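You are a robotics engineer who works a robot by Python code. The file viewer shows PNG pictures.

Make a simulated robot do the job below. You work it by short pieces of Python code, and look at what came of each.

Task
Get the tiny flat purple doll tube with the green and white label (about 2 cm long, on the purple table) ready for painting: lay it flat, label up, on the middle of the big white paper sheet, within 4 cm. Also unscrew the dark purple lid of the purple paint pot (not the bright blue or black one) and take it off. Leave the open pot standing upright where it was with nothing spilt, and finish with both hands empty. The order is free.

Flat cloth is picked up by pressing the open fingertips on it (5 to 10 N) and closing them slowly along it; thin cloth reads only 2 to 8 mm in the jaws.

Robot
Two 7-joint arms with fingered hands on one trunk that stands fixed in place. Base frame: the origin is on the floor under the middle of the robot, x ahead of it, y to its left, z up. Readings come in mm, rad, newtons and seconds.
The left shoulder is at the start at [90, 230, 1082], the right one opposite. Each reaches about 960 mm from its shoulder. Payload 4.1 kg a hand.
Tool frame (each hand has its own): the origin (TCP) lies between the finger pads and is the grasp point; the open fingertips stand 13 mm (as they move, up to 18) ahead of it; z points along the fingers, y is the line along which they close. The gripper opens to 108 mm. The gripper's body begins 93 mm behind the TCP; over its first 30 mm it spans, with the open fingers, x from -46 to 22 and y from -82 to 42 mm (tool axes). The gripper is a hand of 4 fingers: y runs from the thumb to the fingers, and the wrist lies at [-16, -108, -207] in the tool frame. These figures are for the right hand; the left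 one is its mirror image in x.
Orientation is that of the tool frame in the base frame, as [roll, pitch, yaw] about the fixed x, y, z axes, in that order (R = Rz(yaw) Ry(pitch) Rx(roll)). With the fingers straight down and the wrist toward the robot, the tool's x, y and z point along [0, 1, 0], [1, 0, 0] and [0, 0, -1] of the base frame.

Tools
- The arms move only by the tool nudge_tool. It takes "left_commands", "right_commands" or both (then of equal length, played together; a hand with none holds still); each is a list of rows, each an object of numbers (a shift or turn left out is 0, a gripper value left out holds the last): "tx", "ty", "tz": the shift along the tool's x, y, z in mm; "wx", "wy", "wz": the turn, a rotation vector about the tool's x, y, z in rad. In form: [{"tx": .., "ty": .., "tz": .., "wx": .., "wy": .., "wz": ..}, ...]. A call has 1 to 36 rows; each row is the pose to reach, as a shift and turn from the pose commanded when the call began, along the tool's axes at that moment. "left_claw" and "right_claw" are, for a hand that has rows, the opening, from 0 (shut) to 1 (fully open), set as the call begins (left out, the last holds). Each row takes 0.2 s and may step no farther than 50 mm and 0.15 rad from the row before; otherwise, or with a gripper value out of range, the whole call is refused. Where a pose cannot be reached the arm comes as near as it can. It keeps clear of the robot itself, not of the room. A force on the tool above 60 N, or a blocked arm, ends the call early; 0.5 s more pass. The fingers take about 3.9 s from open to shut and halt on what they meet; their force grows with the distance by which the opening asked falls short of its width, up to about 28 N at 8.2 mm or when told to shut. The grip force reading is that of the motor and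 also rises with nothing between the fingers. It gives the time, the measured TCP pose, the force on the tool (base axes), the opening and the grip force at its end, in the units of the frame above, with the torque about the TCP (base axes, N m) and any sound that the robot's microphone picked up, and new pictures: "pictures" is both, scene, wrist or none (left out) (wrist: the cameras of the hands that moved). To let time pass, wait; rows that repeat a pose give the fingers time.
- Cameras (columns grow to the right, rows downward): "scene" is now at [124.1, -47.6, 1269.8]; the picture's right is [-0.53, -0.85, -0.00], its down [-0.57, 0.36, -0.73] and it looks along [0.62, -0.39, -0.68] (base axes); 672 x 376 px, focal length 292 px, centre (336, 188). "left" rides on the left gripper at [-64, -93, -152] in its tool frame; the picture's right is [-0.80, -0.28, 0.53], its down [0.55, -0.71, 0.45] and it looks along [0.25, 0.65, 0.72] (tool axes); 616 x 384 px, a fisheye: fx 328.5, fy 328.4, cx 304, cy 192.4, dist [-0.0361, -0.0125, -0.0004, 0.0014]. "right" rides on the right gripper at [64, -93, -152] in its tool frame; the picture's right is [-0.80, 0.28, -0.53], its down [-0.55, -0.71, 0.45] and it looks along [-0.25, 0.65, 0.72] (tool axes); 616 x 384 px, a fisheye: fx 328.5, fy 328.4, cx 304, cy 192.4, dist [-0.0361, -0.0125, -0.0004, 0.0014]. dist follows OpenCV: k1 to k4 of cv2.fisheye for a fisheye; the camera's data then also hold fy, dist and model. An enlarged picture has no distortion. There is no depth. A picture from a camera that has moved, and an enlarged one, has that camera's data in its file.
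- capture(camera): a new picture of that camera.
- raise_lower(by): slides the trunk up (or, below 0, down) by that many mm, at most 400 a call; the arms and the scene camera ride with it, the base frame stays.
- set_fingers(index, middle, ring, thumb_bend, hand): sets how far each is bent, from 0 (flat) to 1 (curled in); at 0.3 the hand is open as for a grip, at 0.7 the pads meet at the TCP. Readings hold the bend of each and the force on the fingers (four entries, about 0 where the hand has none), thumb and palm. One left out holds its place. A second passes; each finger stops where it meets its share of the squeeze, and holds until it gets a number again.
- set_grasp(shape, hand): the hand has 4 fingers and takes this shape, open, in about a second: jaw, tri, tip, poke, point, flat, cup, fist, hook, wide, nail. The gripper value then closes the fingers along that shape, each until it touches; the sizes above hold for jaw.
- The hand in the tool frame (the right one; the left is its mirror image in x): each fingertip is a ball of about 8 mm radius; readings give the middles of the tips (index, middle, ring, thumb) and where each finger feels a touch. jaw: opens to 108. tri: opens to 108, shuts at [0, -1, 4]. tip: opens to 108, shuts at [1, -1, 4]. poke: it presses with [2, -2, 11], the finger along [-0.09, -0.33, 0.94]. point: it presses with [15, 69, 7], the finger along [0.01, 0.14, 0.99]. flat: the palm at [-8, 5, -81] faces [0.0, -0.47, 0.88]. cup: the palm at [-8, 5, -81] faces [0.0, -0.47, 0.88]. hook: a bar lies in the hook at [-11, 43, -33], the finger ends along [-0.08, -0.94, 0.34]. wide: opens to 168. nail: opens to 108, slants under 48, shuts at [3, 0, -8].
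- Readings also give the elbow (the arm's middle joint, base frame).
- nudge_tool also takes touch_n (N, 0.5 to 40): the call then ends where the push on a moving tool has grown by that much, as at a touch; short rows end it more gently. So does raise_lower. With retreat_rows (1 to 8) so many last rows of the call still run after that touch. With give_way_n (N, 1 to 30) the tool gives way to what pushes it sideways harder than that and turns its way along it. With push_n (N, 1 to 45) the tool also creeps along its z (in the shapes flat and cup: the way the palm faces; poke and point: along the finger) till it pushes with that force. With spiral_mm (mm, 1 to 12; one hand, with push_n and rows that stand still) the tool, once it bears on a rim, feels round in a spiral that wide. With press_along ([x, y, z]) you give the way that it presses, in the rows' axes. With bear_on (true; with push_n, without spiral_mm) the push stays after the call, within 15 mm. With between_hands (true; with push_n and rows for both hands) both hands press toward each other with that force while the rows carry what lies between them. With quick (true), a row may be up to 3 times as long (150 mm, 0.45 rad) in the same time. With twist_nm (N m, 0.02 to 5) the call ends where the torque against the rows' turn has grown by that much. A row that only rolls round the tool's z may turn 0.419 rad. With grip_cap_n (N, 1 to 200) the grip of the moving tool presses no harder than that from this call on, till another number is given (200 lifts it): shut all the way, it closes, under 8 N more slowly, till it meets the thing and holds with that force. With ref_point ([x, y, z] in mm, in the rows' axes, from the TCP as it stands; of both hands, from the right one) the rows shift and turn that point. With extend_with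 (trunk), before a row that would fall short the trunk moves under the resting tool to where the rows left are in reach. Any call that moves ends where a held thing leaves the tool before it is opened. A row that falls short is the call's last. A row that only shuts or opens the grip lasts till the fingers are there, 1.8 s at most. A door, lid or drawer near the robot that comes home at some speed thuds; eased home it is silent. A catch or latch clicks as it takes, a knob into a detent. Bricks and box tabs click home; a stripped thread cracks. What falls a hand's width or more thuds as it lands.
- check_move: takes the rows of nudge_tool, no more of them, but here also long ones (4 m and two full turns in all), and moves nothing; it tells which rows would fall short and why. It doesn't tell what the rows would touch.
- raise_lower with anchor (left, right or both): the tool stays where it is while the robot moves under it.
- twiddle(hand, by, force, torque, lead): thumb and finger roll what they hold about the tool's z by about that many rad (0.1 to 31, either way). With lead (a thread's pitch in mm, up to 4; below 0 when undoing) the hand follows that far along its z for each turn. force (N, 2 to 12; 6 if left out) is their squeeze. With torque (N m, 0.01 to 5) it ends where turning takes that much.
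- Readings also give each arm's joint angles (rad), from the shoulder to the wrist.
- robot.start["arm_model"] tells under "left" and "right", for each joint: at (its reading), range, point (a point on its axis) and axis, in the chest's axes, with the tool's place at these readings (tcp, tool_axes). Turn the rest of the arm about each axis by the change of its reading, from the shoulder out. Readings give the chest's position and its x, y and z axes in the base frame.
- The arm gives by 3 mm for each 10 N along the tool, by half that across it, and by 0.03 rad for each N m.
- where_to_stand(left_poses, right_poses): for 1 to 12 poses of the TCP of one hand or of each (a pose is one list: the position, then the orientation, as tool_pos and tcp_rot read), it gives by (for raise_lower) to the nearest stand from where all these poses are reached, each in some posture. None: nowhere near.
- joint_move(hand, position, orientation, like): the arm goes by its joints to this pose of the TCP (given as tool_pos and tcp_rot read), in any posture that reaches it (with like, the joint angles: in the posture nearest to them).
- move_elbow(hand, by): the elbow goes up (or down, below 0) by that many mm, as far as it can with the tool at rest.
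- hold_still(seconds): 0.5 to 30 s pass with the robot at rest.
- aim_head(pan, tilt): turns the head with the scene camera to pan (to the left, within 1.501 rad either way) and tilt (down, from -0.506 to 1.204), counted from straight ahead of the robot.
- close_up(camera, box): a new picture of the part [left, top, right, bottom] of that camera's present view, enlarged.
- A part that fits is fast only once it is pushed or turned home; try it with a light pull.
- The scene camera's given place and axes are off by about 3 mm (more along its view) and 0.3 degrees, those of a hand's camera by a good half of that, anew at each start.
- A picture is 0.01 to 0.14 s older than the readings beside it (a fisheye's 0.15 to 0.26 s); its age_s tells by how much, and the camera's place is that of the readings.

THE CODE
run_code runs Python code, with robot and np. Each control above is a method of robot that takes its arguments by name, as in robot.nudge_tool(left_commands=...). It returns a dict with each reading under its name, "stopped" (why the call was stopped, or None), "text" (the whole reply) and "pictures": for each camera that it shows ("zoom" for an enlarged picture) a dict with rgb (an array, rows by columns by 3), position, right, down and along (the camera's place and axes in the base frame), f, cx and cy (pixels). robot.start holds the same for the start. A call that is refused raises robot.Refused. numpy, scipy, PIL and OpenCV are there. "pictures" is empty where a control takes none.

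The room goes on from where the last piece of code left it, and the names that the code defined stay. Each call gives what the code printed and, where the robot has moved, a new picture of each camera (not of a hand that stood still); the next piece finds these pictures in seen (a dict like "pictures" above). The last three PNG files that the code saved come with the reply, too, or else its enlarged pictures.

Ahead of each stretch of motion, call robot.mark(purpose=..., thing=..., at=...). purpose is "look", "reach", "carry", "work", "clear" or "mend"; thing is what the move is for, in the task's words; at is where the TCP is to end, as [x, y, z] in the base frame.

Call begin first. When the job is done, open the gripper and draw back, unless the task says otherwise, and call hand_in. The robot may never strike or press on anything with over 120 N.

Request:
begin()

```text
The code runs in /workdir/runs/start0.
t: 0.0
left_tool_pos: [661.2, -133.7, 1056.3]
left_tcp_rot: [-3.14, -0.003, 1.572]
left_contact_force: [-0.6, -0.2, -0.3]
left_torque: [0.0, 0.01, -0.02]
left_width: 107.6
left_gripper_force: 0.2
left_shape: jaw
left_bend: [0.3, 0.3, 0.3, 0.3]
left_finger forces: [0.0, 0.0, 0.0, 0.1, 0.0, 0.0]
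left_fingertips: [[-8.5, 61.1, 3.7], [9.9, 61.6, 4.7], [27.9, 61.9, 0.0], [6.4, -61.3, 2.1]]
left_joint angles: [1.955, 0.412, -1.278, 1.127, -1.801, 1.478, -2.002]
left_elbow: [441.6, 198.6, 1230.3]
right_tool_pos: [364.5, -567.5, 966.8]
right_tcp_rot: [-3.14, 0.0, 1.57]
right_contact_force: [0.7, -0.2, 0.1]
right_torque: [0.01, 0.03, 0.04]
right_width: 107.9
right_gripper_force: 0.1
right_shape: jaw
right_bend: [0.3, 0.3, 0.3, 0.3]
right_finger forces: [0.0, 0.0, 0.0, 0.0, 0.1, 0.0]
right_fingertips: [[8.7, 61.6, 4.7], [-9.6, 62.0, 4.6], [-27.0, 61.5, -0.2], [-7.1, -61.1, 1.5]]
right_joint angles: [-0.733, 1.312, 1.14, 2.307, 1.545, -1.374, 0.361]
right_elbow: [-50.9, -603.1, 1025.7]
trunk travel left (down, up): [-560.0, 380.0]
chest position: [3.4, -1.7, 1052.7]
chest axes: [[1.0, -0.0002, -0.0029], [0.0002, 1.0, 0.0026], [0.0029, -0.0026, 1.0]]
head pan, tilt: [-0.562, 0.742]
at 0 s; pictures: scene, right, left
```

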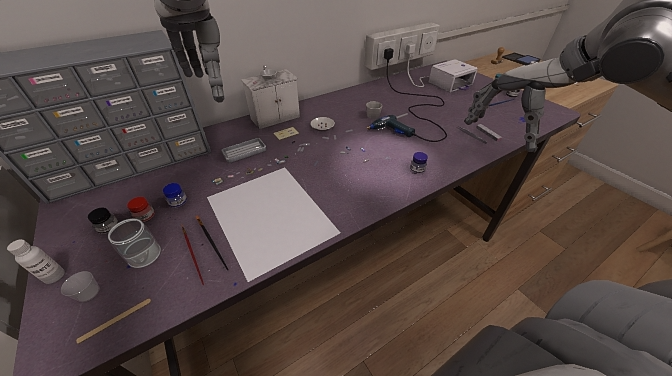

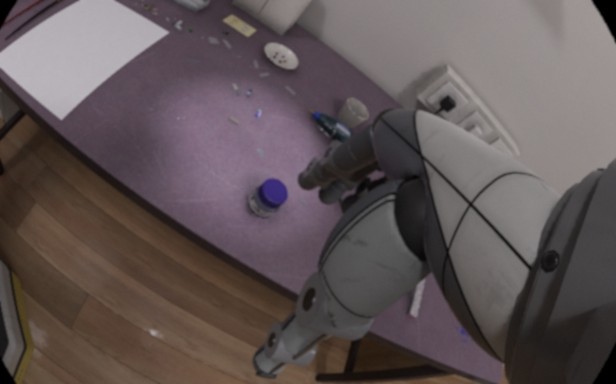

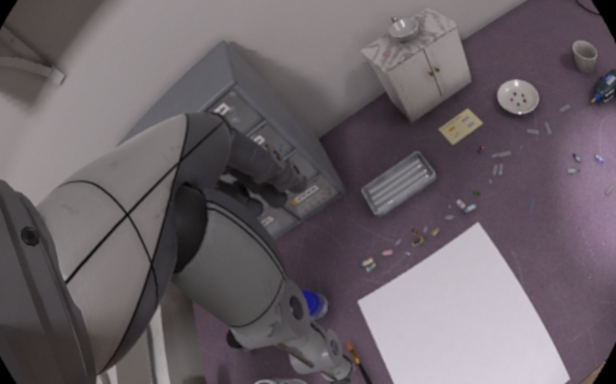

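```python
import json
print(robot.start.keys())
for k,v in robot.start['pictures'].items():
    print(k,{a:b for a,b in v.items() if a!='rgb'})
print(robot.start['arm_model'])
r=robot.close_up(camera='scene',box=[205,140,305,196])
print(r['text'])
r2=robot.close_up(camera='scene',box=[280,120,380,176])
r3=robot.close_up(camera='scene',box=[370,135,470,191])
```

```text
dict_keys(['stopped', 'text', 't', 'left_tool_pos', 'left_tcp_rot', 'left_contact_force', 'left_torque', 'left_width', 'left_gripper_force', 'left_shape', 'left_bend', 'left_finger forces', 'left_fingertips', 'left_joint angles', 'left_elbow', 'right_tool_pos', 'right_tcp_rot', 'right_contact_force', 'right_torque', 'right_width', 'right_gripper_force', 'right_shape', 'right_bend', 'right_finger forces', 'right_fingertips', 'right_joint angles', 'right_elbow', 'trunk travel left (down, up)', 'chest position', 'chest axes', 'head pan, tilt', 'pictures', 'arm_model'])
scene {'position': array([ 124.1,  -47.6, 1269.8]), 'right': array([-5.329e-01, -8.462e-01, -6.000e-04]), 'down': array([-0.5736,  0.3618, -0.7349]), 'along': array([ 0.6221, -0.3913, -0.6782]), 'f': 292.5, 'cx': 336.0, 'cy': 188.0, 'age_s': 0.115}
right {'position': array([ 274.5, -502.5, 1116.7]), 'right': array([ 0.284 , -0.7986,  0.5308]), 'down': array([-0.706 , -0.5487, -0.4478]), 'along': array([ 0.6489, -0.2475, -0.7195]), 'f': 328.5, 'cx': 304.0, 'cy': 192.4, 'fy': 328.4, 'dist': array([-0.0361, -0.0125, -0.0004,  0.0014]), 'model': 'fisheye', 'age_s': 0.25}
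left {'position': array([ 569. , -198.2, 1209. ]), 'right': array([-0.2838, -0.7975, -0.5324]), 'down': array([-0.7057,  0.5497, -0.4472]), 'along': array([ 0.6492,  0.2487, -0.7188]), 'f': 328.5, 'cx': 304.0, 'cy': 192.4, 'fy': 328.4, 'dist': array([-0.0361, -0.0125, -0.0004,  0.0014]), 'model': 'fisheye', 'age_s': 0.243}
{'left': {'at': [1.95529, 0.41242, -1.27845, 1.12766, -1.80135, 1.47794, -2.00154], 'range': [[-1.15192, 2.96706], [-0.40143, 2.56563], [-2.56563, 2.56563], [0.03491, 2.51327], [-2.86234, 2.86234], [-2.00713, 2.00713], [-3.00197, 3.00197]], 'point': [[67.0, 168.4, 0.1], [87.1, 233.2, 28.5], [192.7, 233.0, 73.5], [439.0, 200.9, 179.0], [506.2, 118.9, 209.2], [545.9, -111.5, 214.2], [579.2, -111.6, 170.5]], 'axis': [[0.0008, -0.9561, -0.2931], [-0.3776, -0.2717, 0.8852], [-0.92, 0.002, -0.3919], [0.3918, -0.0173, -0.9199], [-0.3868, 0.9041, -0.1817], [0.7232, 0.4196, 0.5485], [-0.6055, 0.0034, 0.7958]], 'slides': [False, False, False, False, False, False, False], 'tcp': [655.1, -128.5, 7.9], 'tool_axes': [[0.0002, 1.0, -0.0041], [1.0, -0.0002, 0.0047], [0.0047, -0.0041, -1.0]]}, 'right': {'at': [-0.73356, 1.31319, 1.13935, 2.30733, 1.54427, -1.37288, 0.36041], 'range': [[-1.15192, 2.96706], [-0.40143, 2.56563], [-2.56563, 2.56563], [0.03491, 2.51327], [-2.86234, 2.86234], [-2.00713, 2.00713], [-3.00197, 3.00197]], 'point': [[67.0, -163.0, 0.9], [52.4, -234.9, 6.4], [11.7, -341.4, -7.8], [-57.1, -601.6, -27.5], [41.8, -594.4, 20.7], [250.8, -577.4, 124.1], [284.1, -577.6, 80.3]], 'axis': [[-0.0009, -0.9546, 0.298], [-0.7446, 0.1995, 0.637], [-0.354, -0.9271, -0.1234], [-0.4397, 0.0485, 0.8968], [0.8493, 0.3473, 0.3976], [0.2805, -0.9349, 0.2176], [0.6056, -0.0036, -0.7958]], 'slides': [False, False, False, False, False, False, False], 'tcp': [360.0, -562.1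, -82.4], 'tool_axes': [[0.0002, 1.0, -0.0043], [1.0, -0.0002, 0.0047], [0.0047, -0.0043, -1.0]]}}
6.71 times; it has an f, cx and cy of its own
at 0 s; pictures: 002_zoom.png, 003_zoom.png, 004_zoom.png
```

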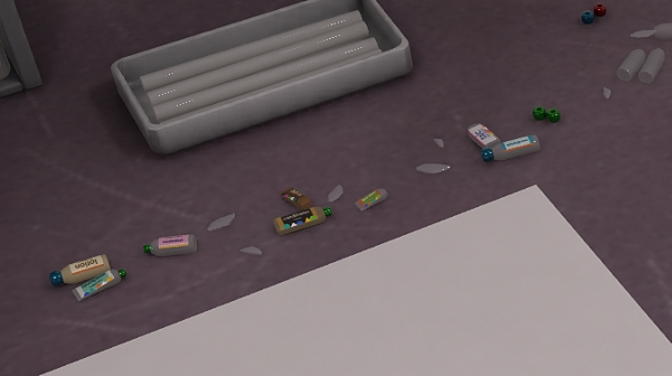

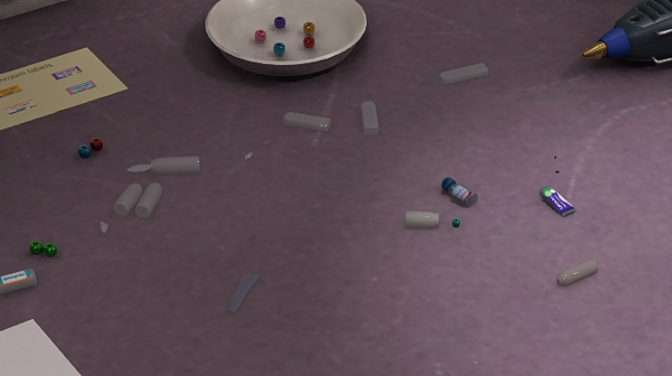

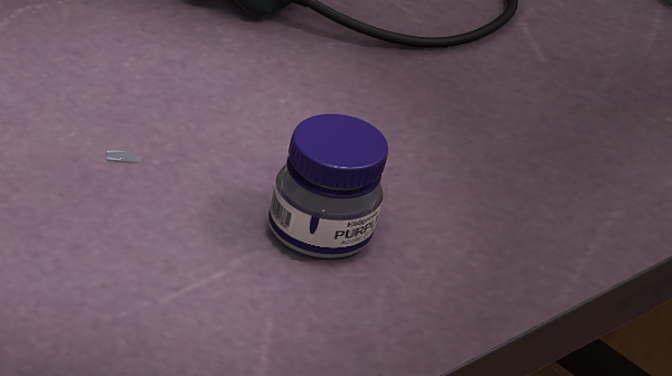

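```python
zs=robot.close_up(camera='scene',box=[345,140,381,160])['pictures']['zoom']
zr=robot.close_up(camera='right',box=[218,88,298,138])['pictures']['zoom']
zl=robot.close_up(camera='left',box=[552,138,616,178])['pictures']['zoom']
for z in (zs,zr,zl): print({a:b for a,b in z.items() if a!='rgb'}, z['rgb'].shape)
```

```text
{'position': array([ 124.1,  -47.6, 1269.8]), 'right': array([-5.329e-01, -8.462e-01, -6.000e-04]), 'down': array([-0.5736,  0.3618, -0.7349]), 'along': array([ 0.6221, -0.3913, -0.6782]), 'f': 4679.9, 'cx': -96.0, 'cy': 796.0, 'age_s': 0.115} (376, 672, 3)
{'position': array([ 274.5, -502.5, 1116.7]), 'right': array([ 0.284 , -0.7986,  0.5308]), 'down': array([-0.706 , -0.5487, -0.4478]), 'along': array([ 0.6489, -0.2475, -0.7195]), 'f': 2297.9, 'cx': 650.2, 'cy': 890.5, 'age_s': 0.25} (616, 616, 3)
{'position': array([ 569. , -198.2, 1209. ]), 'right': array([-0.2838, -0.7975, -0.5324]), 'down': array([-0.7057,  0.5497, -0.4472]), 'along': array([ 0.6492,  0.2487, -0.7188]), 'f': 1023.6, 'cx': -1004.0, 'cy': 478.4, 'age_s': 0.243} (616, 616, 3)
at 0 s; pictures: 005_zoom.png, 006_zoom.png, 007_zoom.png
```

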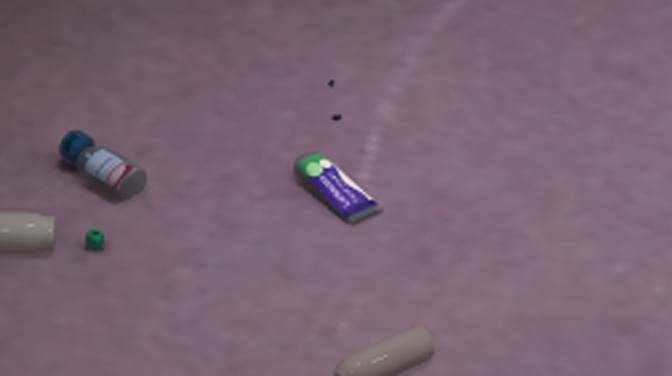

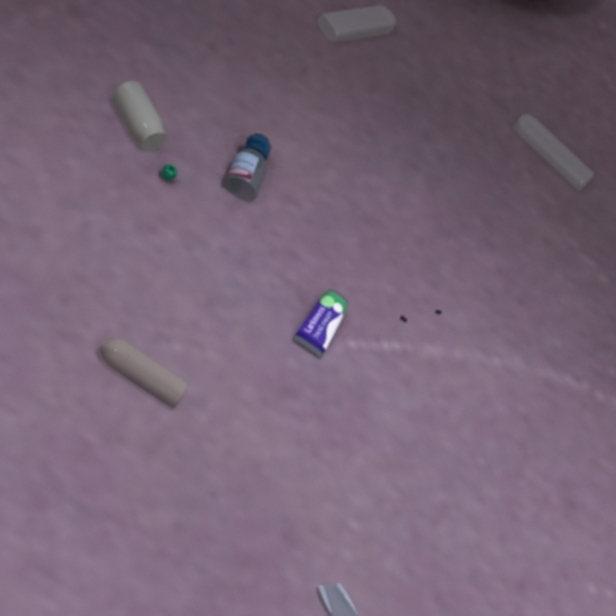

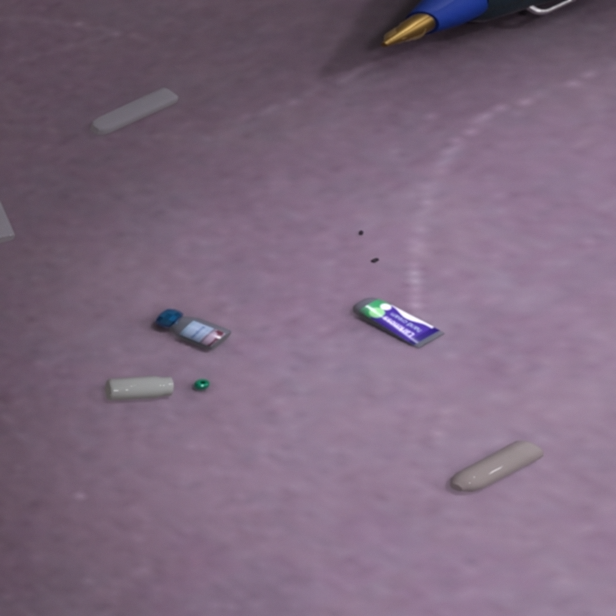

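```python
import cv2
from PIL import Image
from scipy.spatial.transform import Rotation as Rot
np.set_printoptions(precision=2,suppress=True,linewidth=150)
def ray(c,u,v):
    if c.get('model')=='fisheye':
        K=np.array([[c['f'],0,c['cx']],[0,c['fy'],c['cy']],[0,0,1]])
        x,y=cv2.fisheye.undistortPoints(np.array([[[u,v]]],float),K,np.array(c['dist'],float))[0,0]
    else:
        x,y=(u-c['cx'])/c['f'],(v-c['cy'])/c['f']
    d=x*np.array(c['right'])+y*np.array(c['down'])+np.array(c['along'])
    return np.array(c['position'],float),d/np.linalg.norm(d)
def proj(c,P):
    d=np.array(P,float)-c['position']
    x,y,z=d@c['right'],d@c['down'],d@c['along']
    if c.get('model')=='fisheye':
        r=np.hypot(x,y);th=np.arctan2(r,z);k=c['dist']
        td=th*(1+k[0]*th**2+k[1]*th**4+k[2]*th**6+k[3]*th**8)
        return np.array([c['cx']+c['f']*td*x/r,c['cy']+c['fy']*td*y/r])
    return np.array([c['cx']+c['f']*x/z,c['cy']+c['f']*y/z])
def tri(*obs):
    A=np.zeros((3,3));b=np.zeros(3);rs=[ray(*o) for o in obs]
    for p,d in rs:
        M=np.eye(3)-np.outer(d,d);A+=M;b+=M@p
    X=np.linalg.solve(A,b)
    return X,np.array([np.linalg.norm(np.cross(X-p,d)) for p,d in rs])
def onz(c,u,v,z):
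    p,d=ray(c,u,v);return p+d*(z-p[2])/d[2]
print('speck1',tri((zs,331.5,83),(zr,438,312),(zl,360.5,232.5)))
print('speck2',tri((zs,336.5,117.5),(zr,403.5,318.5),(zl,374.5,260)))
print('bead',tri((zs,95,240),(zr,169,173),(zl,202,385)))
print('green',tri((zs,314,169),(zr,327,301),(zl,375,313)))
print('white',tri((zs,326,164),(zr,337.5,307.5),(zl,385,307)))
print('c1',tri((zs,351,222),(zr,294,340),(zl,418,347)))
print('c2',tri((zs,382,209),(zr,320,357),(zl,444,333)))
ps=robot.close_up(camera='scene',box=[392,147,446,177])['pictures']['zoom']
pr=robot.close_up(camera='right',box=[238,168,298,228])['pictures']['zoom']
sh=robot.close_up(camera='scene',box=[170,160,390,290])['pictures']['zoom']
```

```text
speck1 (array([ 720.34, -522.34,  755.22]), array([2.83, 2.94, 0.8 ]))
speck2 (array([ 710.43, -516.32,  755.31]), array([2.74, 2.8 , 0.79]))
bead (array([ 700.97, -454.51,  756.26]), array([2.88, 2.55, 0.82]))
green (array([ 694.94, -499.48,  758.78]), array([2.76, 2.7 , 0.59]))
white (array([ 695.04, -502.3 ,  758.94]), array([2.66, 2.67, 0.67]))
c1 (array([ 681.05, -498.35,  755.57]), array([2.81, 2.72, 0.7 ]))
c2 (array([ 681.03, -505.31,  756.02]), array([2.65, 2.69, 0.74]))
at 0 s; pictures: 008_zoom.png, 009_zoom.png, 010_zoom.png
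```

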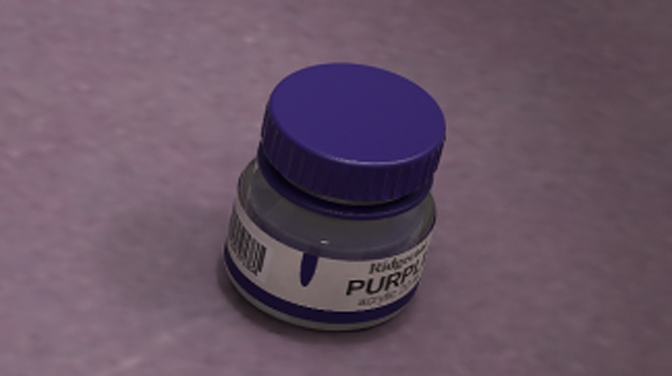

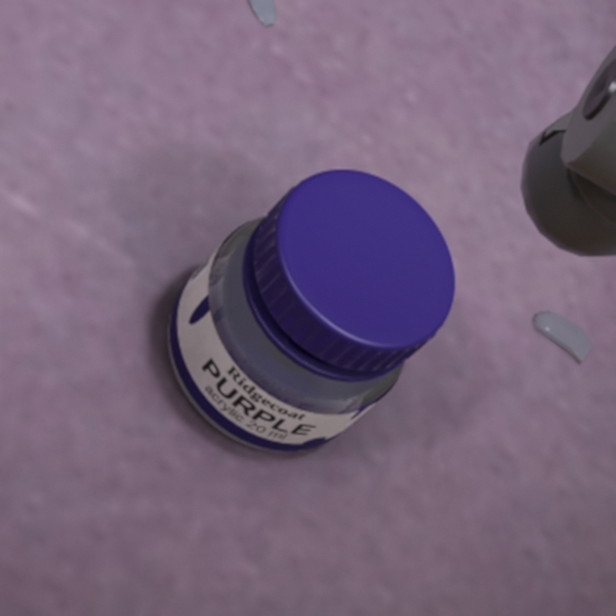

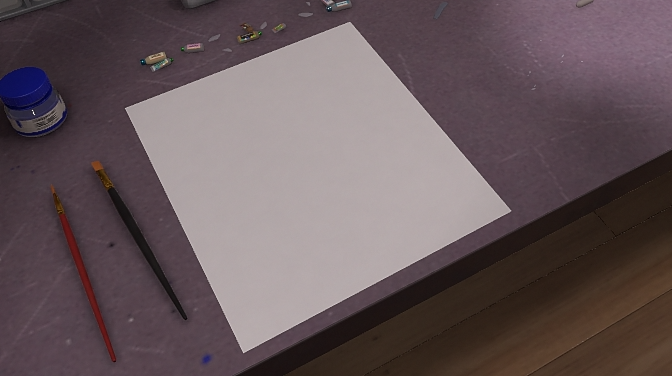

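```python
ZT=755
C=[onz(sh,*p,ZT) for p in [(125,108),(350,22),(511,211),(244,353)]]
print(np.array(C),np.mean(C,0),[np.linalg.norm(C[i]-C[i-1]) for i in range(4)])
S=robot.start['pictures']
print('corner', tri((sh,350,22),(S['right'],168,33),(S['left'],478,222.5)))
print('corner', tri((sh,125,108),(S['left'],358.5,301)))
print('corner', tri((sh,511,211),(S['right'],61,119)))
print('lid',tri((ps,355,112),(pr,366,258)))
print('drip',tri((ps,305,286),(pr,191,323)))
print('P',tri((ps,349,294),(pr,203,370)))
for z in (788,792,796,800):
    print(z,onz(ps,355,112,z),onz(pr,366,258,z),np.linalg.norm(onz(ps,265,105,z)-onz(ps,445,120,z)))
down=[np.pi,0,np.pi/2]
print(robot.where_to_stand(right_poses=[[690,-501,760]+down,[590,-220,760]+down,[550,-555,790]+down])['text'])
print(robot.where_to_stand(left_poses=[[690,-501,760]+down,[590,-220,760]+down,[550,-555,790]+down])['text'])
```

```text
[[ 739.72  -52.49  755.  ]
 [ 744.42 -268.11  755.  ]
 [ 466.22 -274.51  755.  ]
 [ 460.62  -59.38  755.  ]] [ 602.75 -163.62  755.  ] [np.float64(279.17838182780537), np.float64(215.66462043315406), np.float64(278.27072077883173), np.float64(215.20268361859584)]
corner (array([ 740.58, -268.52,  753.71]), array([3.58, 3.35, 1.18]))
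corner (array([735.54, -54.86, 756.64]), array([2.78, 2.78]))
corner (array([ 465.73, -274.77,  754.16]), array([0.88, 0.88]))
lid (array([ 537.  , -575.51,  801.28]), array([2.55, 2.55]))
drip (array([ 525.98, -558.2 ,  769.24]), array([1.8, 1.8]))
P (array([ 518.69, -564.26,  769.27]), array([1.94, 1.94]))
788 [ 552.19 -592.17  788.  ] [ 544.62 -578.35  788.  ] 39.067505006520534
792 [ 548.64 -587.65  792.  ] [ 541.33 -577.43  792.  ] 38.74315876321179
796 [ 545.08 -583.13  796.  ] [ 538.04 -576.51  796.  ] 38.418812519903206
800 [ 541.53 -578.61  800.  ] [ 534.76 -575.58  800.  ] 38.09446627659469
by: 0.0
by: None
at 0 s; pictures: scene
```

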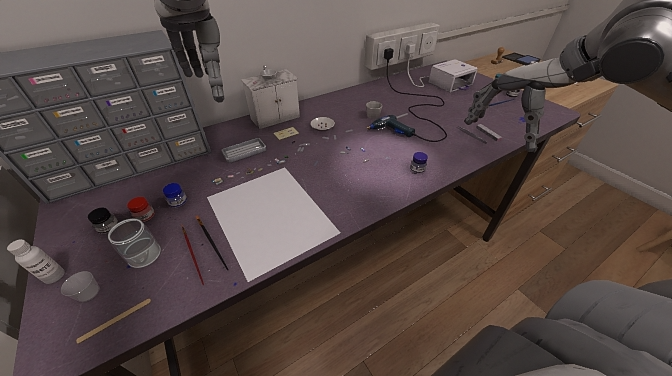

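```python
AM=robot.start['arm_model']
def fk(side,q,chest=None,axes=None,allp=False):
    m=AM[side]
    chest=np.array(robot.start['chest position'] if chest is None else chest,float)
    axes=np.array(robot.start['chest axes'] if axes is None else axes,float).T
    R=np.eye(3);t=np.zeros(3);pts=[]
    for i in range(7):
        a=np.array(m['axis'][i]);a/=np.linalg.norm(a);p=np.array(m['point'][i])
        pts.append(R@p+t)
        Ri=Rot.from_rotvec(a*(q[i]-m['at'][i])).as_matrix()
        t=t+R@(p-Ri@p);R=R@Ri
    P=axes@(R@np.array(m['tcp'])+t)+chest
    T=axes@R@np.array(m['tool_axes']).T
    if allp: return P,T,np.array(pts)@axes.T+chest
    return P,T
def rpy(R): return Rot.from_matrix(R).as_euler('xyz').tolist()
def mat(e): return Rot.from_euler('xyz',e).as_matrix()
def sideR(az,tilt,flip=False,roll=0):
    az,tilt=np.radians([az,tilt])
    z=np.array([np.cos(az)*np.cos(tilt),np.sin(az)*np.cos(tilt),-np.sin(tilt)])
    y=np.array([-np.sin(az),np.cos(az),0.])*(-1 if flip else 1)
    R=np.c_[np.cross(y,z),y,z]
    return R@Rot.from_rotvec([0,0,np.radians(roll)]).as_matrix()
print(fk('left',robot.start['left_joint angles'],allp=True))
import time
t0=time.time()
for flip,azs in ((False,(-100,-90,-80,-70)),(True,(-40,-30,-20))):
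  for tilt in (10,20,30,40,50):
    out=[]
    for az in azs:
        R=sideR(az,tilt,flip)
        r=robot.where_to_stand(left_poses=[[537,-575,772]+rpy(R)])
        out.append((az,r['text']))
    print(flip,tilt,out,round(time.time()-t0,1))
```

```text
(array([ 658.43, -130.54, 1058.29]), array([[ 0.,  1.,  0.],
       [ 1., -0., -0.],
       [-0.,  0., -1.]]), array([[  70.43,  166.69, 1053.04],
       [  90.63,  231.41, 1081.55],
       [ 196.38,  231.03, 1126.2 ],
       [ 443.01,  198.52, 1230.81],
       [ 510.3 ,  116.46, 1260.62],
       [ 549.99, -113.96, 1265.03],
       [ 583.13, -113.97, 1221.21]]))
False 10 [(-100, 'by: None'), (-90, 'by: None'), (-80, 'by: None'), (-70, 'by: None')] 0.2
False 20 [(-100, 'by: None'), (-90, 'by: None'), (-80, 'by: None'), (-70, 'by: None')] 0.5
False 30 [(-100, 'by: None'), (-90, 'by: None'), (-80, 'by: None'), (-70, 'by: None')] 0.7
False 40 [(-100, 'by: None'), (-90, 'by: None'), (-80, 'by: None'), (-70, 'by: None')] 1.0
False 50 [(-100, 'by: None'), (-90, 'by: None'), (-80, 'by: None'), (-70, 'by: None')] 1.2
True 10 [(-40, 'by: None'), (-30, 'by: None'), (-20, 'by: None')] 1.4
True 20 [(-40, 'by: None'), (-30, 'by: None'), (-20, 'by: None')] 1.5
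True 30 [(-40, 'by: None'), (-30, 'by: None'), (-20, 'by: None')] 1.7
True 40 [(-40, 'by: None'), (-30, 'by: None'), (-20, 'by: None')] 1.9
True 50 [(-40, 'by: None'), (-30, 'by: None'), (-20, 'by: None')] 2.1
at 0 s; pictures: scene
```

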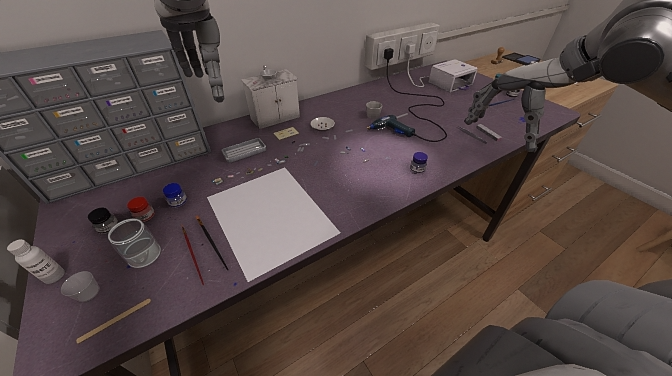

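```python
def wts(**k):
    r=robot.where_to_stand(**k); return r.get('by')
def ymax(R,x,z,side='left'):
    lo,hi=-100,-640;by=None
    if wts(**{side+'_poses':[[x,lo,z]+rpy(R)]}) is None:
        lo=-300
        if wts(**{side+'_poses':[[x,lo,z]+rpy(R)]}) is None: return None
    for _ in range(6):
        m=(lo+hi)/2
        b=wts(**{side+'_poses':[[x,m,z]+rpy(R)]})
        if b is None: hi=m
        else: lo=m;by=b
    return round(lo),by
for flip,azs in ((False,(-110,-100,-90,-80,-60)),(True,(-50,-40,-30,-20))):
  for tilt in (0,15,30,45,90):
    print(flip,tilt,[(az,ymax(sideR(az,tilt,flip),537,772)) for az in azs])
from scipy.optimize import least_squares
def ik(side,P,R,q0,dz=0,w=0.0):
    rg=np.array(AM[side]['range']);ch=np.array(robot.start['chest position'])+[0,0,dz]
    q0=np.clip(q0,rg[:,0]+1e-3,rg[:,1]-1e-3)
    def f(q):
        p,T=fk(side,q,ch)
        return np.r_[p-P,200*Rot.from_matrix(T@R.T).as_rotvec(),w*(q-q0)]
    s=least_squares(f,q0,bounds=(rg[:,0],rg[:,1]))
    return s.x,np.linalg.norm(s.fun[:3]),np.linalg.norm(s.fun[3:6])/200
for dz in (-100,-200,-280):
  for tilt in (10,30):
    print(dz,tilt,ik('left',np.array([537,-575,772]),sideR(-90,tilt),robot.start['left_joint angles'],dz))
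```

```text
code6:16: UserWarning: Gimbal lock detected. Setting third angle to zero since it is not possible to uniquely determine all angles.
  print(flip,tilt,[(az,ymax(sideR(az,tilt,flip),537,772)) for az in azs])
False 0 [(-110, (-513, -300.0)), (-100, (-522, -300.0)), (-90, (-505, -200.0)), (-80, (-471, -200.0)), (-60, (-412, -200.0))]
False 15 [(-110, (-513, -200.0)), (-100, (-513, -200.0)), (-90, (-505, -200.0)), (-80, (-471, -300.0)), (-60, (-378, -300.0))]
False 30 [(-110, (-497, -200.0)), (-100, (-497, -200.0)), (-90, (-480, -200.0)), (-80, (-454, -200.0)), (-60, (-370, -200.0))]
False 45 [(-110, (-471, -100.0)), (-100, (-480, -200.0)), (-90, (-463, -100.0)), (-80, (-438, -100.0)), (-60, (-362, -200.0))]
False 90 [(-110, (-336, -100.0)), (-100, (-319, -100.0)), (-90, (-319, -100.0)), (-80, (-302, -100.0)), (-60, (-269, 0.0))]
True 0 [(-50, (-522, -300.0)), (-40, (-513, -300.0)), (-30, (-497, -300.0)), (-20, (-471, -300.0))]
True 15 [(-50, (-513, -200.0)), (-40, (-513, -200.0)), (-30, (-497, -200.0)), (-20, (-471, -200.0))]
True 30 [(-50, (-488, -200.0)), (-40, (-488, -200.0)), (-30, (-480, -100.0)), (-20, (-463, -100.0))]
True 45 [(-50, (-454, -100.0)), (-40, (-463, -100.0)), (-30, (-454, 0.0)), (-20, (-446, 0.0))]
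True 90 [(-50, (-252, -100.0)), (-40, (-286, -100.0)), (-30, (-311, -100.0)), (-20, (-336, -100.0))]
-100 10 (array([ 1.7 , -0.4 , -1.39,  0.67, -2.86,  0.42, -0.26]), np.float64(22.868735749756365), np.float64(0.10746169080862691))
-100 30 (array([ 1.74, -0.4 , -1.32,  0.62, -2.48,  0.51, -0.84]), np.float64(26.607996549090387), np.float64(0.042075402966504936))
-200 10 (array([ 1.85, -0.4 , -1.31,  0.65, -2.86,  0.48, -0.2 ]), np.float64(1.8243395244405773), np.float64(0.003356605040709418))
-200 30 (array([ 1.99, -0.4 , -1.41,  0.47, -2.  ,  0.5 , -1.04]), np.float64(8.918281354478863), np.float64(0.01624708089899944))
-280 10 (array([ 2.02, -0.34, -1.32,  0.63, -2.58,  0.45, -0.34]), np.float64(5.796914039811764e-13), np.float64(6.641671114036874e-16))
-280 30 (array([ 2.2 , -0.4 , -1.76,  0.34, -1.23,  0.46, -1.32]), np.float64(1.9706290190521196), np.float64(0.004270100085475916))
at 0 s; pictures: scene
```

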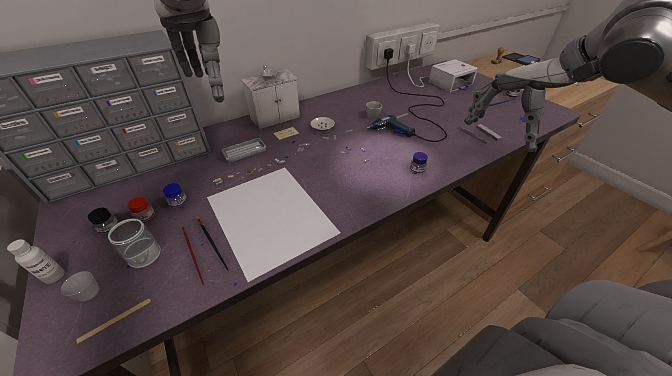

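```python
from scipy.spatial.transform import Slerp, RotationSpline
from scipy.interpolate import CubicSpline, PchipInterpolator
last=dict(robot.start)
def upd(r):
    global last
    last.update({k:v for k,v in r.items()}); return r
def pose(side): return np.array(last[side+'_tool_pos'],float),mat(last[side+'_tcp_rot'])
def downR(ydeg):
    a=np.radians(ydeg);y=np.array([np.cos(a),np.sin(a),0]);z=np.array([0,0,-1.])
    return np.c_[np.cross(y,z),y,z]
def torow(P0,R0,P,R):
    t=R0.T@(np.array(P)-P0);w=Rot.from_matrix(R0.T@R).as_rotvec()
    return dict(zip(('tx','ty','tz','wx','wy','wz'),map(float,np.r_[t,w])))
def path(side,wps,n=None,v=38,wv=0.125,start=None):
    P0,R0=start or pose(side)
    Ps=np.array([P0]+[w[0] for w in wps],float);Rs=Rot.from_matrix([R0]+[w[1] for w in wps])
    d=[max(np.linalg.norm(Ps[i+1]-Ps[i])/v,(Rs[i].inv()*Rs[i+1]).magnitude()/wv,1e-3) for i in range(len(wps))]
    s=np.r_[0,np.cumsum(d)]
    fp=PchipInterpolator(s,Ps);fr=Slerp(s,Rs)
    N=n or max(2,int(np.ceil(s[-1]*1.15+1)))
    while True:
        vel=np.minimum(1,np.minimum(np.arange(1,N+1),np.arange(N,0,-1))/3.)
        u=np.clip(np.cumsum(vel)/vel.sum()*s[-1],0,s[-1])
        out=[(fp(x),fr(x).as_matrix()) for x in u]
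        al=[(P0,R0)]+out
        ok=all(np.linalg.norm(a[0]-b[0])<49 and Rot.from_matrix(a[1].T@b[1]).magnitude()<0.145 for a,b in zip(al,al[1:]))
        if ok or n: return out
        N+=1
def rows(side,poses):
    P0,R0=pose(side);return [torow(P0,R0,*p) for p in poses]
def show(r,side):
    print('t',r.get('t'),'stopped',r.get('stopped'))
    for k in r:
        if k.startswith(side+'_'): print(' ',k,r[k])
    for k in r:
        if not k.startswith(('left_','right_')) and k not in('text','pictures','t','stopped','chest axes','head pan, tilt','trunk travel left (down, up)'): print(' ',k,r[k])
for y2 in (90,60,45):
    print(y2,robot.check_move(right_commands=rows('right',[([690,-501,810],downR(90)),([690,-501,757],downR(90)),([690,-501,800],downR(90)),([602,-165,800],downR(y2)),([602,-165,757],downR(y2)),([602,-165,820],downR(y2))]))['text'])
def overlay(c,ctr,circs,name,sc=1.5):
    im=cv2.resize(c['rgb'].copy(),None,fx=sc,fy=sc,interpolation=cv2.INTER_CUBIC)
    im=np.clip(255*(im/255.)**0.65,0,255).astype(np.uint8)
    for rad,z in circs:
        for a in np.linspace(0,2*np.pi,72,endpoint=False):
            p=proj(c,[ctr[0]+rad*np.cos(a),ctr[1]+rad*np.sin(a),z])*sc
            cv2.circle(im,(int(round(p[0])),int(round(p[1]))),1,(0,255,0),-1)
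    Image.fromarray(im).save(name)
ztop=799
circs=[(18.7,ztop),(18.9,ztop-12),(22,ztop-20),(22,ztop-25),(22,ztop-42)]
overlay(ps,onz(ps,355,113,ztop),circs,'a.png');overlay(pr,onz(pr,366,258,ztop),circs,'b.png')
```

```text
90 every row is in reach
right fingertips at the last pose, as now bent (base frame): [[593.0, -102.0, 816.0], [612.0, -101.0, 816.0], [630.0, -101.0, 820.0], [609.0, -224.0, 818.0]]
60 every row is in reach
right fingertips at the last pose, as now bent (base frame): [[625.0, -106.0, 816.0], [642.0, -115.0, 816.0], [657.0, -124.0, 820.0], [578.0, -220.0, 818.0]]
45 every row is in reach
right fingertips at the last pose, as now bent (base frame): [[639.0, -114.0, 816.0], [653.0, -127.0, 816.0], [666.0, -139.0, 820.0], [564.0, -212.0, 818.0]]
at 0 s; pictures: scene, a.png, b.png
```

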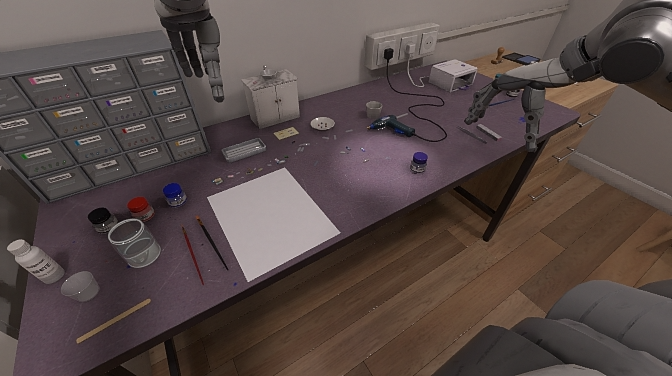

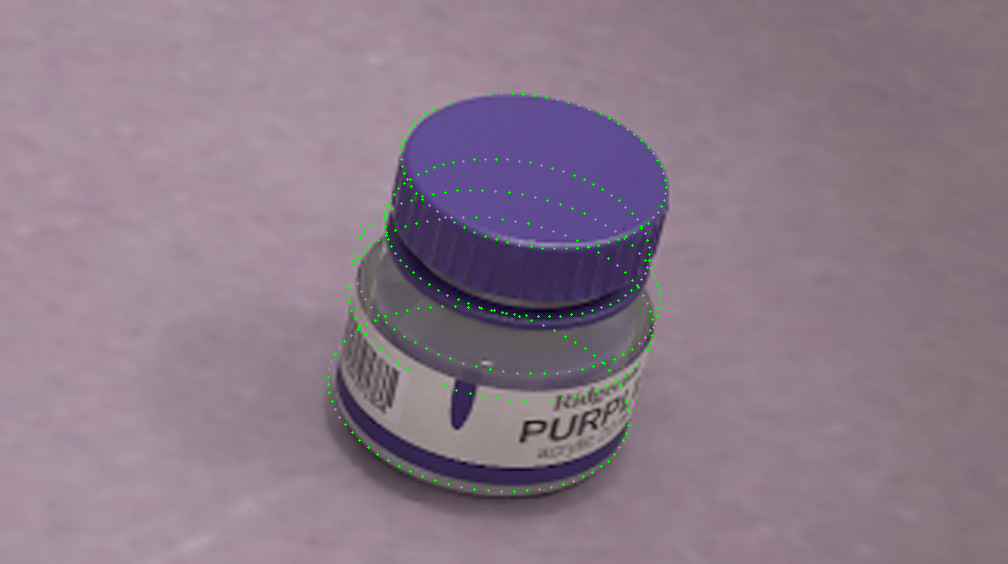

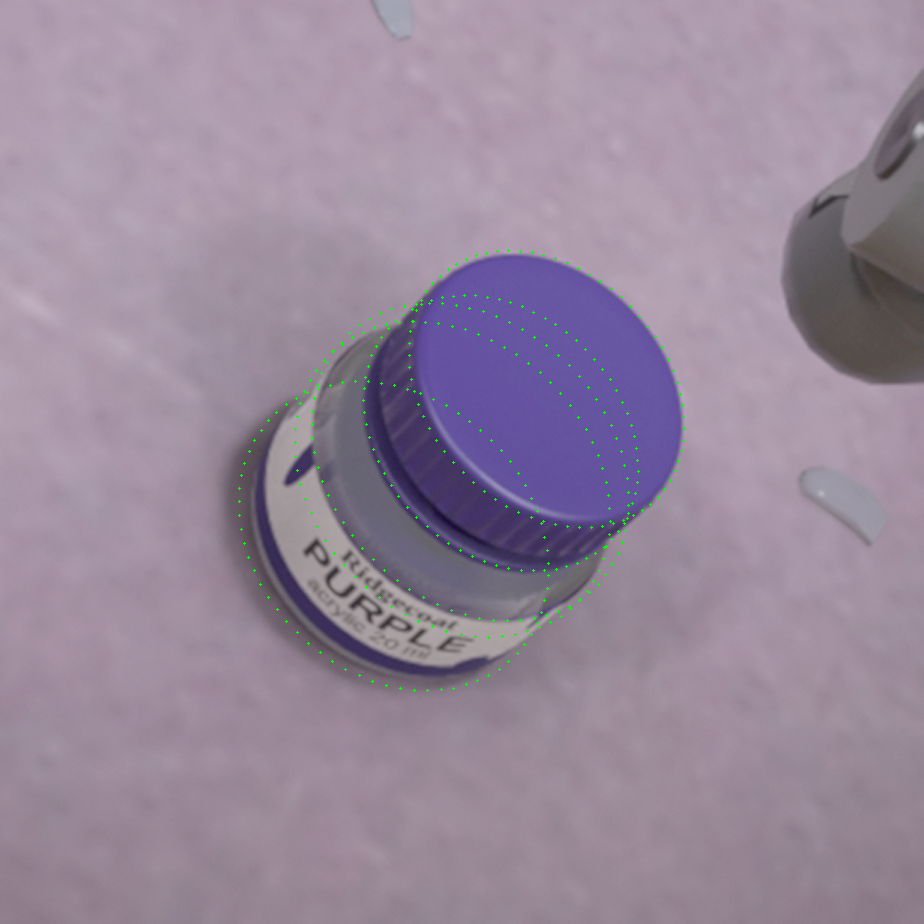

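```python
robot.mark(purpose='reach',thing='tiny flat purple doll tube',at=[693,-501,757])
r=upd(robot.set_grasp(shape='nail',hand='right'))
show(r,'right')
pp=path('right',[([620,-515,870],downR(75)),([693,-501,790],downR(90))])
rw=rows('right',pp);print(len(rw))
c=robot.check_move(right_commands=rw);print(c['text'])
if 'every row is in reach' in c['text']:
    r=upd(robot.nudge_tool(right_commands=rw,right_claw=18/108))
    show(r,'right')
```

```text
t 0.9 stopped None
  right_tool_pos [364.8, -567.9, 966.6]
  right_tcp_rot [-3.14, -0.002, 1.57]
  right_contact_force [0.1, -0.1, 0.3]
  right_torque [0.01, 0.02, -0.01]
  right_width 100.0
  right_gripper_force 0.0
  right_shape nail
  right_bend [0.31, 0.9, 0.93, 0.31]
  right_finger forces [0.1, 0.0, 0.0, 0.0, 0.0, 0.1]
  right_fingertips [[1.2, 61.1, 2.7], [-9.9, -4.2, -45.9], [-26.6, -7.9, -57.4], [-7.1, -61.1, 1.5]]
  right_joint angles [-0.733, 1.314, 1.138, 2.306, 1.545, -1.372, 0.36]
  right_elbow [-56.2, -604.1, 1024.2]
  chest position [3.4, -1.7, 1052.7]
17
every row is in reach
right fingertips at the last pose, as now bent (base frame): [[692.0, -438.0, 788.0], [703.0, -503.0, 837.0], [720.0, -507.0, 848.0], [700.0, -560.0, 789.0]]
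t 5.4 stopped None
  right_tool_pos [696.1, -501.6, 790.7]
  right_tcp_rot [-3.14, -0.004, -3.136]
  right_contact_force [-0.5, -0.6, -0.7]
  right_torque [-0.03, -0.02, -0.01]
  right_width 16.1
  right_gripper_force 0.1
  right_shape nail
  right_bend [0.71, 0.93, 0.95, 0.29]
  right_finger forces [0.0, 0.1, 0.0, 0.0, 0.0, 0.1]
  right_fingertips [[1.0, 16.3, -6.8], [-9.8, -4.0, -51.0], [-27.0, -6.8, -59.8], [0.8, -17.1, -9.3]]
  right_joint angles [1.141, 0.885, -0.546, 0.55, 1.672, -1.801, -1.682]
  right_elbow [399.1, -456.0, 1019.2]
  right joints allow a turn about the tool's z of [4.189, 0.0]
  chest position [4.7, -3.0, 1054.5]
at 5 s; pictures: scene, right
```

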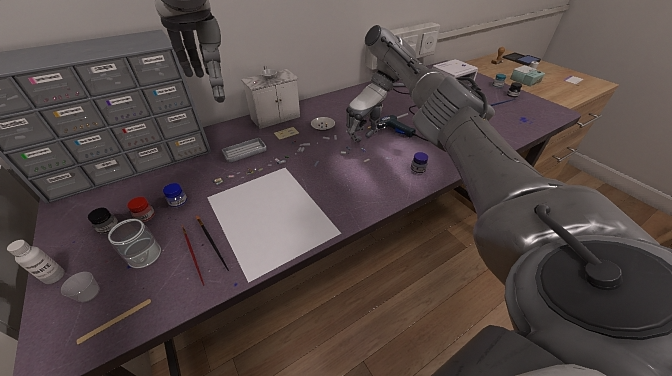

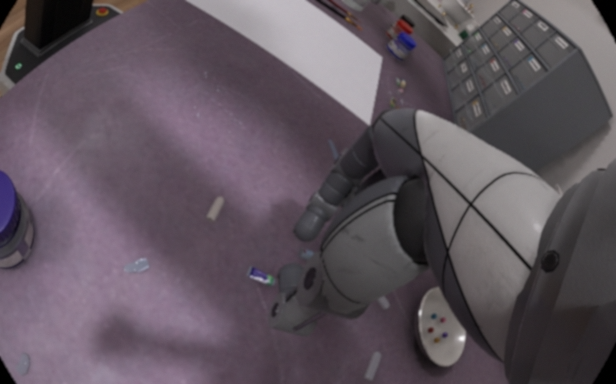

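```python
a=robot.close_up(camera='right',box=[230,240,330,340]);z1=a['pictures']['zoom'];print(a['text'],list(a.keys()))
z2=robot.close_up(camera='scene',box=[320,115,410,165])['pictures']['zoom']
z3=robot.close_up(camera='right',box=[242,256,282,296])['pictures']['zoom']
for z in (z1,z2,z3,seen['right']): print({a:b for a,b in z.items() if a!='rgb'})
P,R=pose('right');print(P+R@[64,-93,-152])
c0=robot.start['pictures']['right'];P0=np.array(robot.start['right_tool_pos']);R0=mat(robot.start['right_tcp_rot'])
CAMT={}
for s in ('left','right'):
    c0=robot.start['pictures'][s];P0=np.array(robot.start[s+'_tool_pos']);R0=mat(robot.start[s+'_tcp_rot'])
    CAMT[s]=(R0.T@(c0['position']-P0),R0.T@np.c_[c0['right'],c0['down'],c0['along']])
def tcp_from_cam(s,c):
    R=np.c_[c['right'],c['down'],c['along']]@CAMT[s][1].T
    return c['position']-R@CAMT[s][0],R
print(tcp_from_cam('right',z1)[0],rpy(tcp_from_cam('right',z1)[1]))
```

```text
5.34 times; it has an f, cx and cy of its own ['stopped', 'text', '5.34 times; it has an f, cx and cy of its own', 'pictures']
{'position': array([ 633. , -594.7,  942.4]), 'right': array([0.8 , 0.28, 0.53]), 'down': array([ 0.55, -0.7 , -0.45]), 'along': array([ 0.24,  0.65, -0.72]), 'f': 1754.2, 'cx': 451.2, 'cy': -257.2, 'age_s': 0.227}
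{'position': array([ 126.8,  -47.2, 1270.3]), 'right': array([-0.53, -0.85,  0.  ]), 'down': array([-0.58,  0.36, -0.73]), 'along': array([ 0.62, -0.39, -0.68]), 'f': 2184.0, 'cx': 119.5, 'cy': 546.4, 'age_s': 0.092}
{'position': array([ 633. , -594.7,  942.4]), 'right': array([0.8 , 0.28, 0.53]), 'down': array([ 0.55, -0.7 , -0.45]), 'along': array([ 0.24,  0.65, -0.72]), 'f': 2297.9, 'cx': 614.3, 'cy': -300.0, 'age_s': 0.227}
{'position': array([ 633. , -594.7,  942.4]), 'right': array([0.8 , 0.28, 0.53]), 'down': array([ 0.55, -0.7 , -0.45]), 'along': array([ 0.24,  0.65, -0.72]), 'f': 328.5, 'cx': 304.0, 'cy': 192.4, 'fy': 328.4, 'dist': array([-0.04, -0.01, -0.  ,  0.  ]), 'model': 'fisheye', 'age_s': 0.227}
[ 633.23 -594.71  943.1 ]
[ 697.35 -503.84  792.75] [3.1385924374999337, -0.0028250166474990124, -3.1398685458054634]
at 5 s; pictures: 374_zoom.png, 375_zoom.png, 376_zoom.png
```

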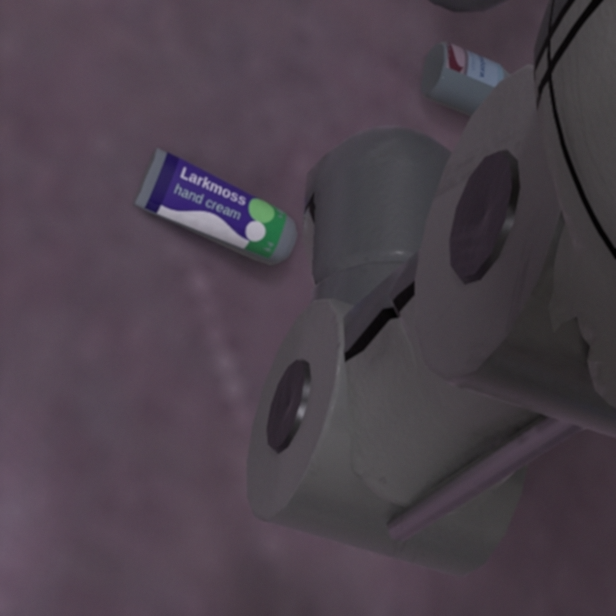

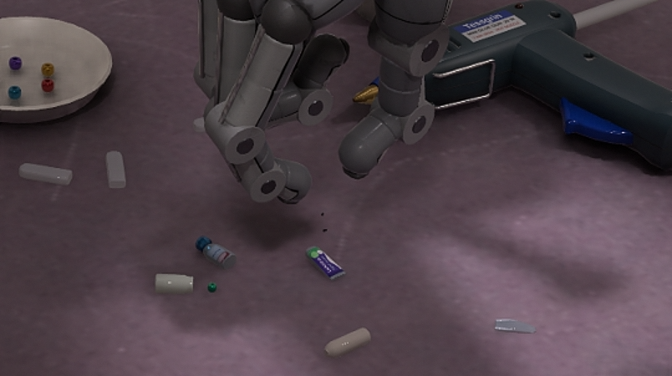

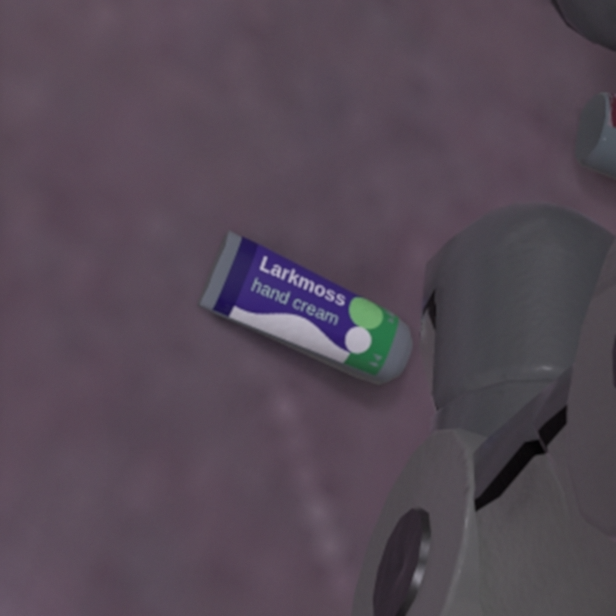

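```python
print('green',tri((zr,327,301),(z3,366,313)), tri((z2,314.5,254),(z3,366,313)), tri((zl,375,313),(z3,366,313)))
print('c1',tri((zr,294,340),(z3,230,231)), tri((z2,332,279),(z3,230,231)))
print('c2',tri((zr,320,357),(z3,200,305)), tri((z2,346,273),(z3,200,305)))
for zt in (752,754,756):
    print(zt,onz(z3,230,231,zt+1.5),onz(z3,200,305,zt+1.5),onz(z3,412,354,zt+2),onz(z3,366,313,zt+4))
P,R=pose('right')
tips=np.array(last['right_fingertips'])@R.T+P
print(tips)
def drawballs(c,pts,name,rad=8,sc=1.5):
    im=cv2.resize(c['rgb'].copy(),None,fx=sc,fy=sc,interpolation=cv2.INTER_CUBIC)
    im=np.clip(255*(im/255.)**0.65,0,255).astype(np.uint8)
    for X in pts:
        d=X-c['position'];d/=np.linalg.norm(d);e1=np.cross(d,[0,0,1]);e1/=np.linalg.norm(e1);e2=np.cross(d,e1)
        for a in np.linspace(0,2*np.pi,48,endpoint=False):
            p=proj(c,X+rad*(np.cos(a)*e1+np.sin(a)*e2))*sc
            cv2.circle(im,(int(round(p[0])),int(round(p[1]))),1,(0,255,0),-1)
    Image.fromarray(im).save(name)
z4=robot.close_up(camera='right',box=[230,190,350,310])['pictures']['zoom']
z5=robot.close_up(camera='scene',box=[335,127,389,157])['pictures']['zoom']
drawballs(z4,tips[[0,3]],'a.png');drawballs(z5,tips[[0,3]],'b.png')
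print(robot.check_move(right_commands=[{'tz':0}])['text'])
```

```text
green (array([ 698.82, -500.42,  750.79]), array([1.24, 1.24])) (array([ 698.41, -502.8 ,  756.54]), array([2.47, 2.47])) (array([ 696.48, -503.32,  754.15]), array([0.43, 0.43]))
c1 (array([ 684.14, -499.19,  748.25]), array([1.03, 1.03])) (array([ 684.2 , -501.3 ,  753.68]), array([2.32, 2.32]))
c2 (array([ 684.72, -506.41,  747.96]), array([1.36, 1.36])) (array([ 684.63, -508.67,  753.53]), array([2.38, 2.38]))
752 [ 682.2  -502.77  753.5 ] [ 682.54 -510.23  753.5 ] [ 702.61 -504.39  754.  ] [ 696.31 -504.17  756.  ]
754 [ 681.68 -503.75  755.5 ] [ 682.01 -511.12  755.5 ] [ 701.87 -505.35  756.  ] [ 695.63 -505.14  758.  ]
756 [ 681.16 -504.72  757.5 ] [ 681.49 -512.02  757.5 ] [ 701.13 -506.31  758.  ] [ 694.95 -506.12  760.  ]
[[ 695.04 -485.29  797.48]
 [ 706.13 -505.46  841.67]
 [ 723.38 -508.15  850.4 ]
 [ 695.43 -518.69  800.03]]
every row is in reach
right fingertips at the last pose, as now bent (base frame): [[691.0, -483.0, 798.0], [702.0, -503.0, 842.0], [720.0, -506.0, 850.0], [692.0, -516.0, 800.0]]
at 5 s; pictures: scene, a.png, b.png
```

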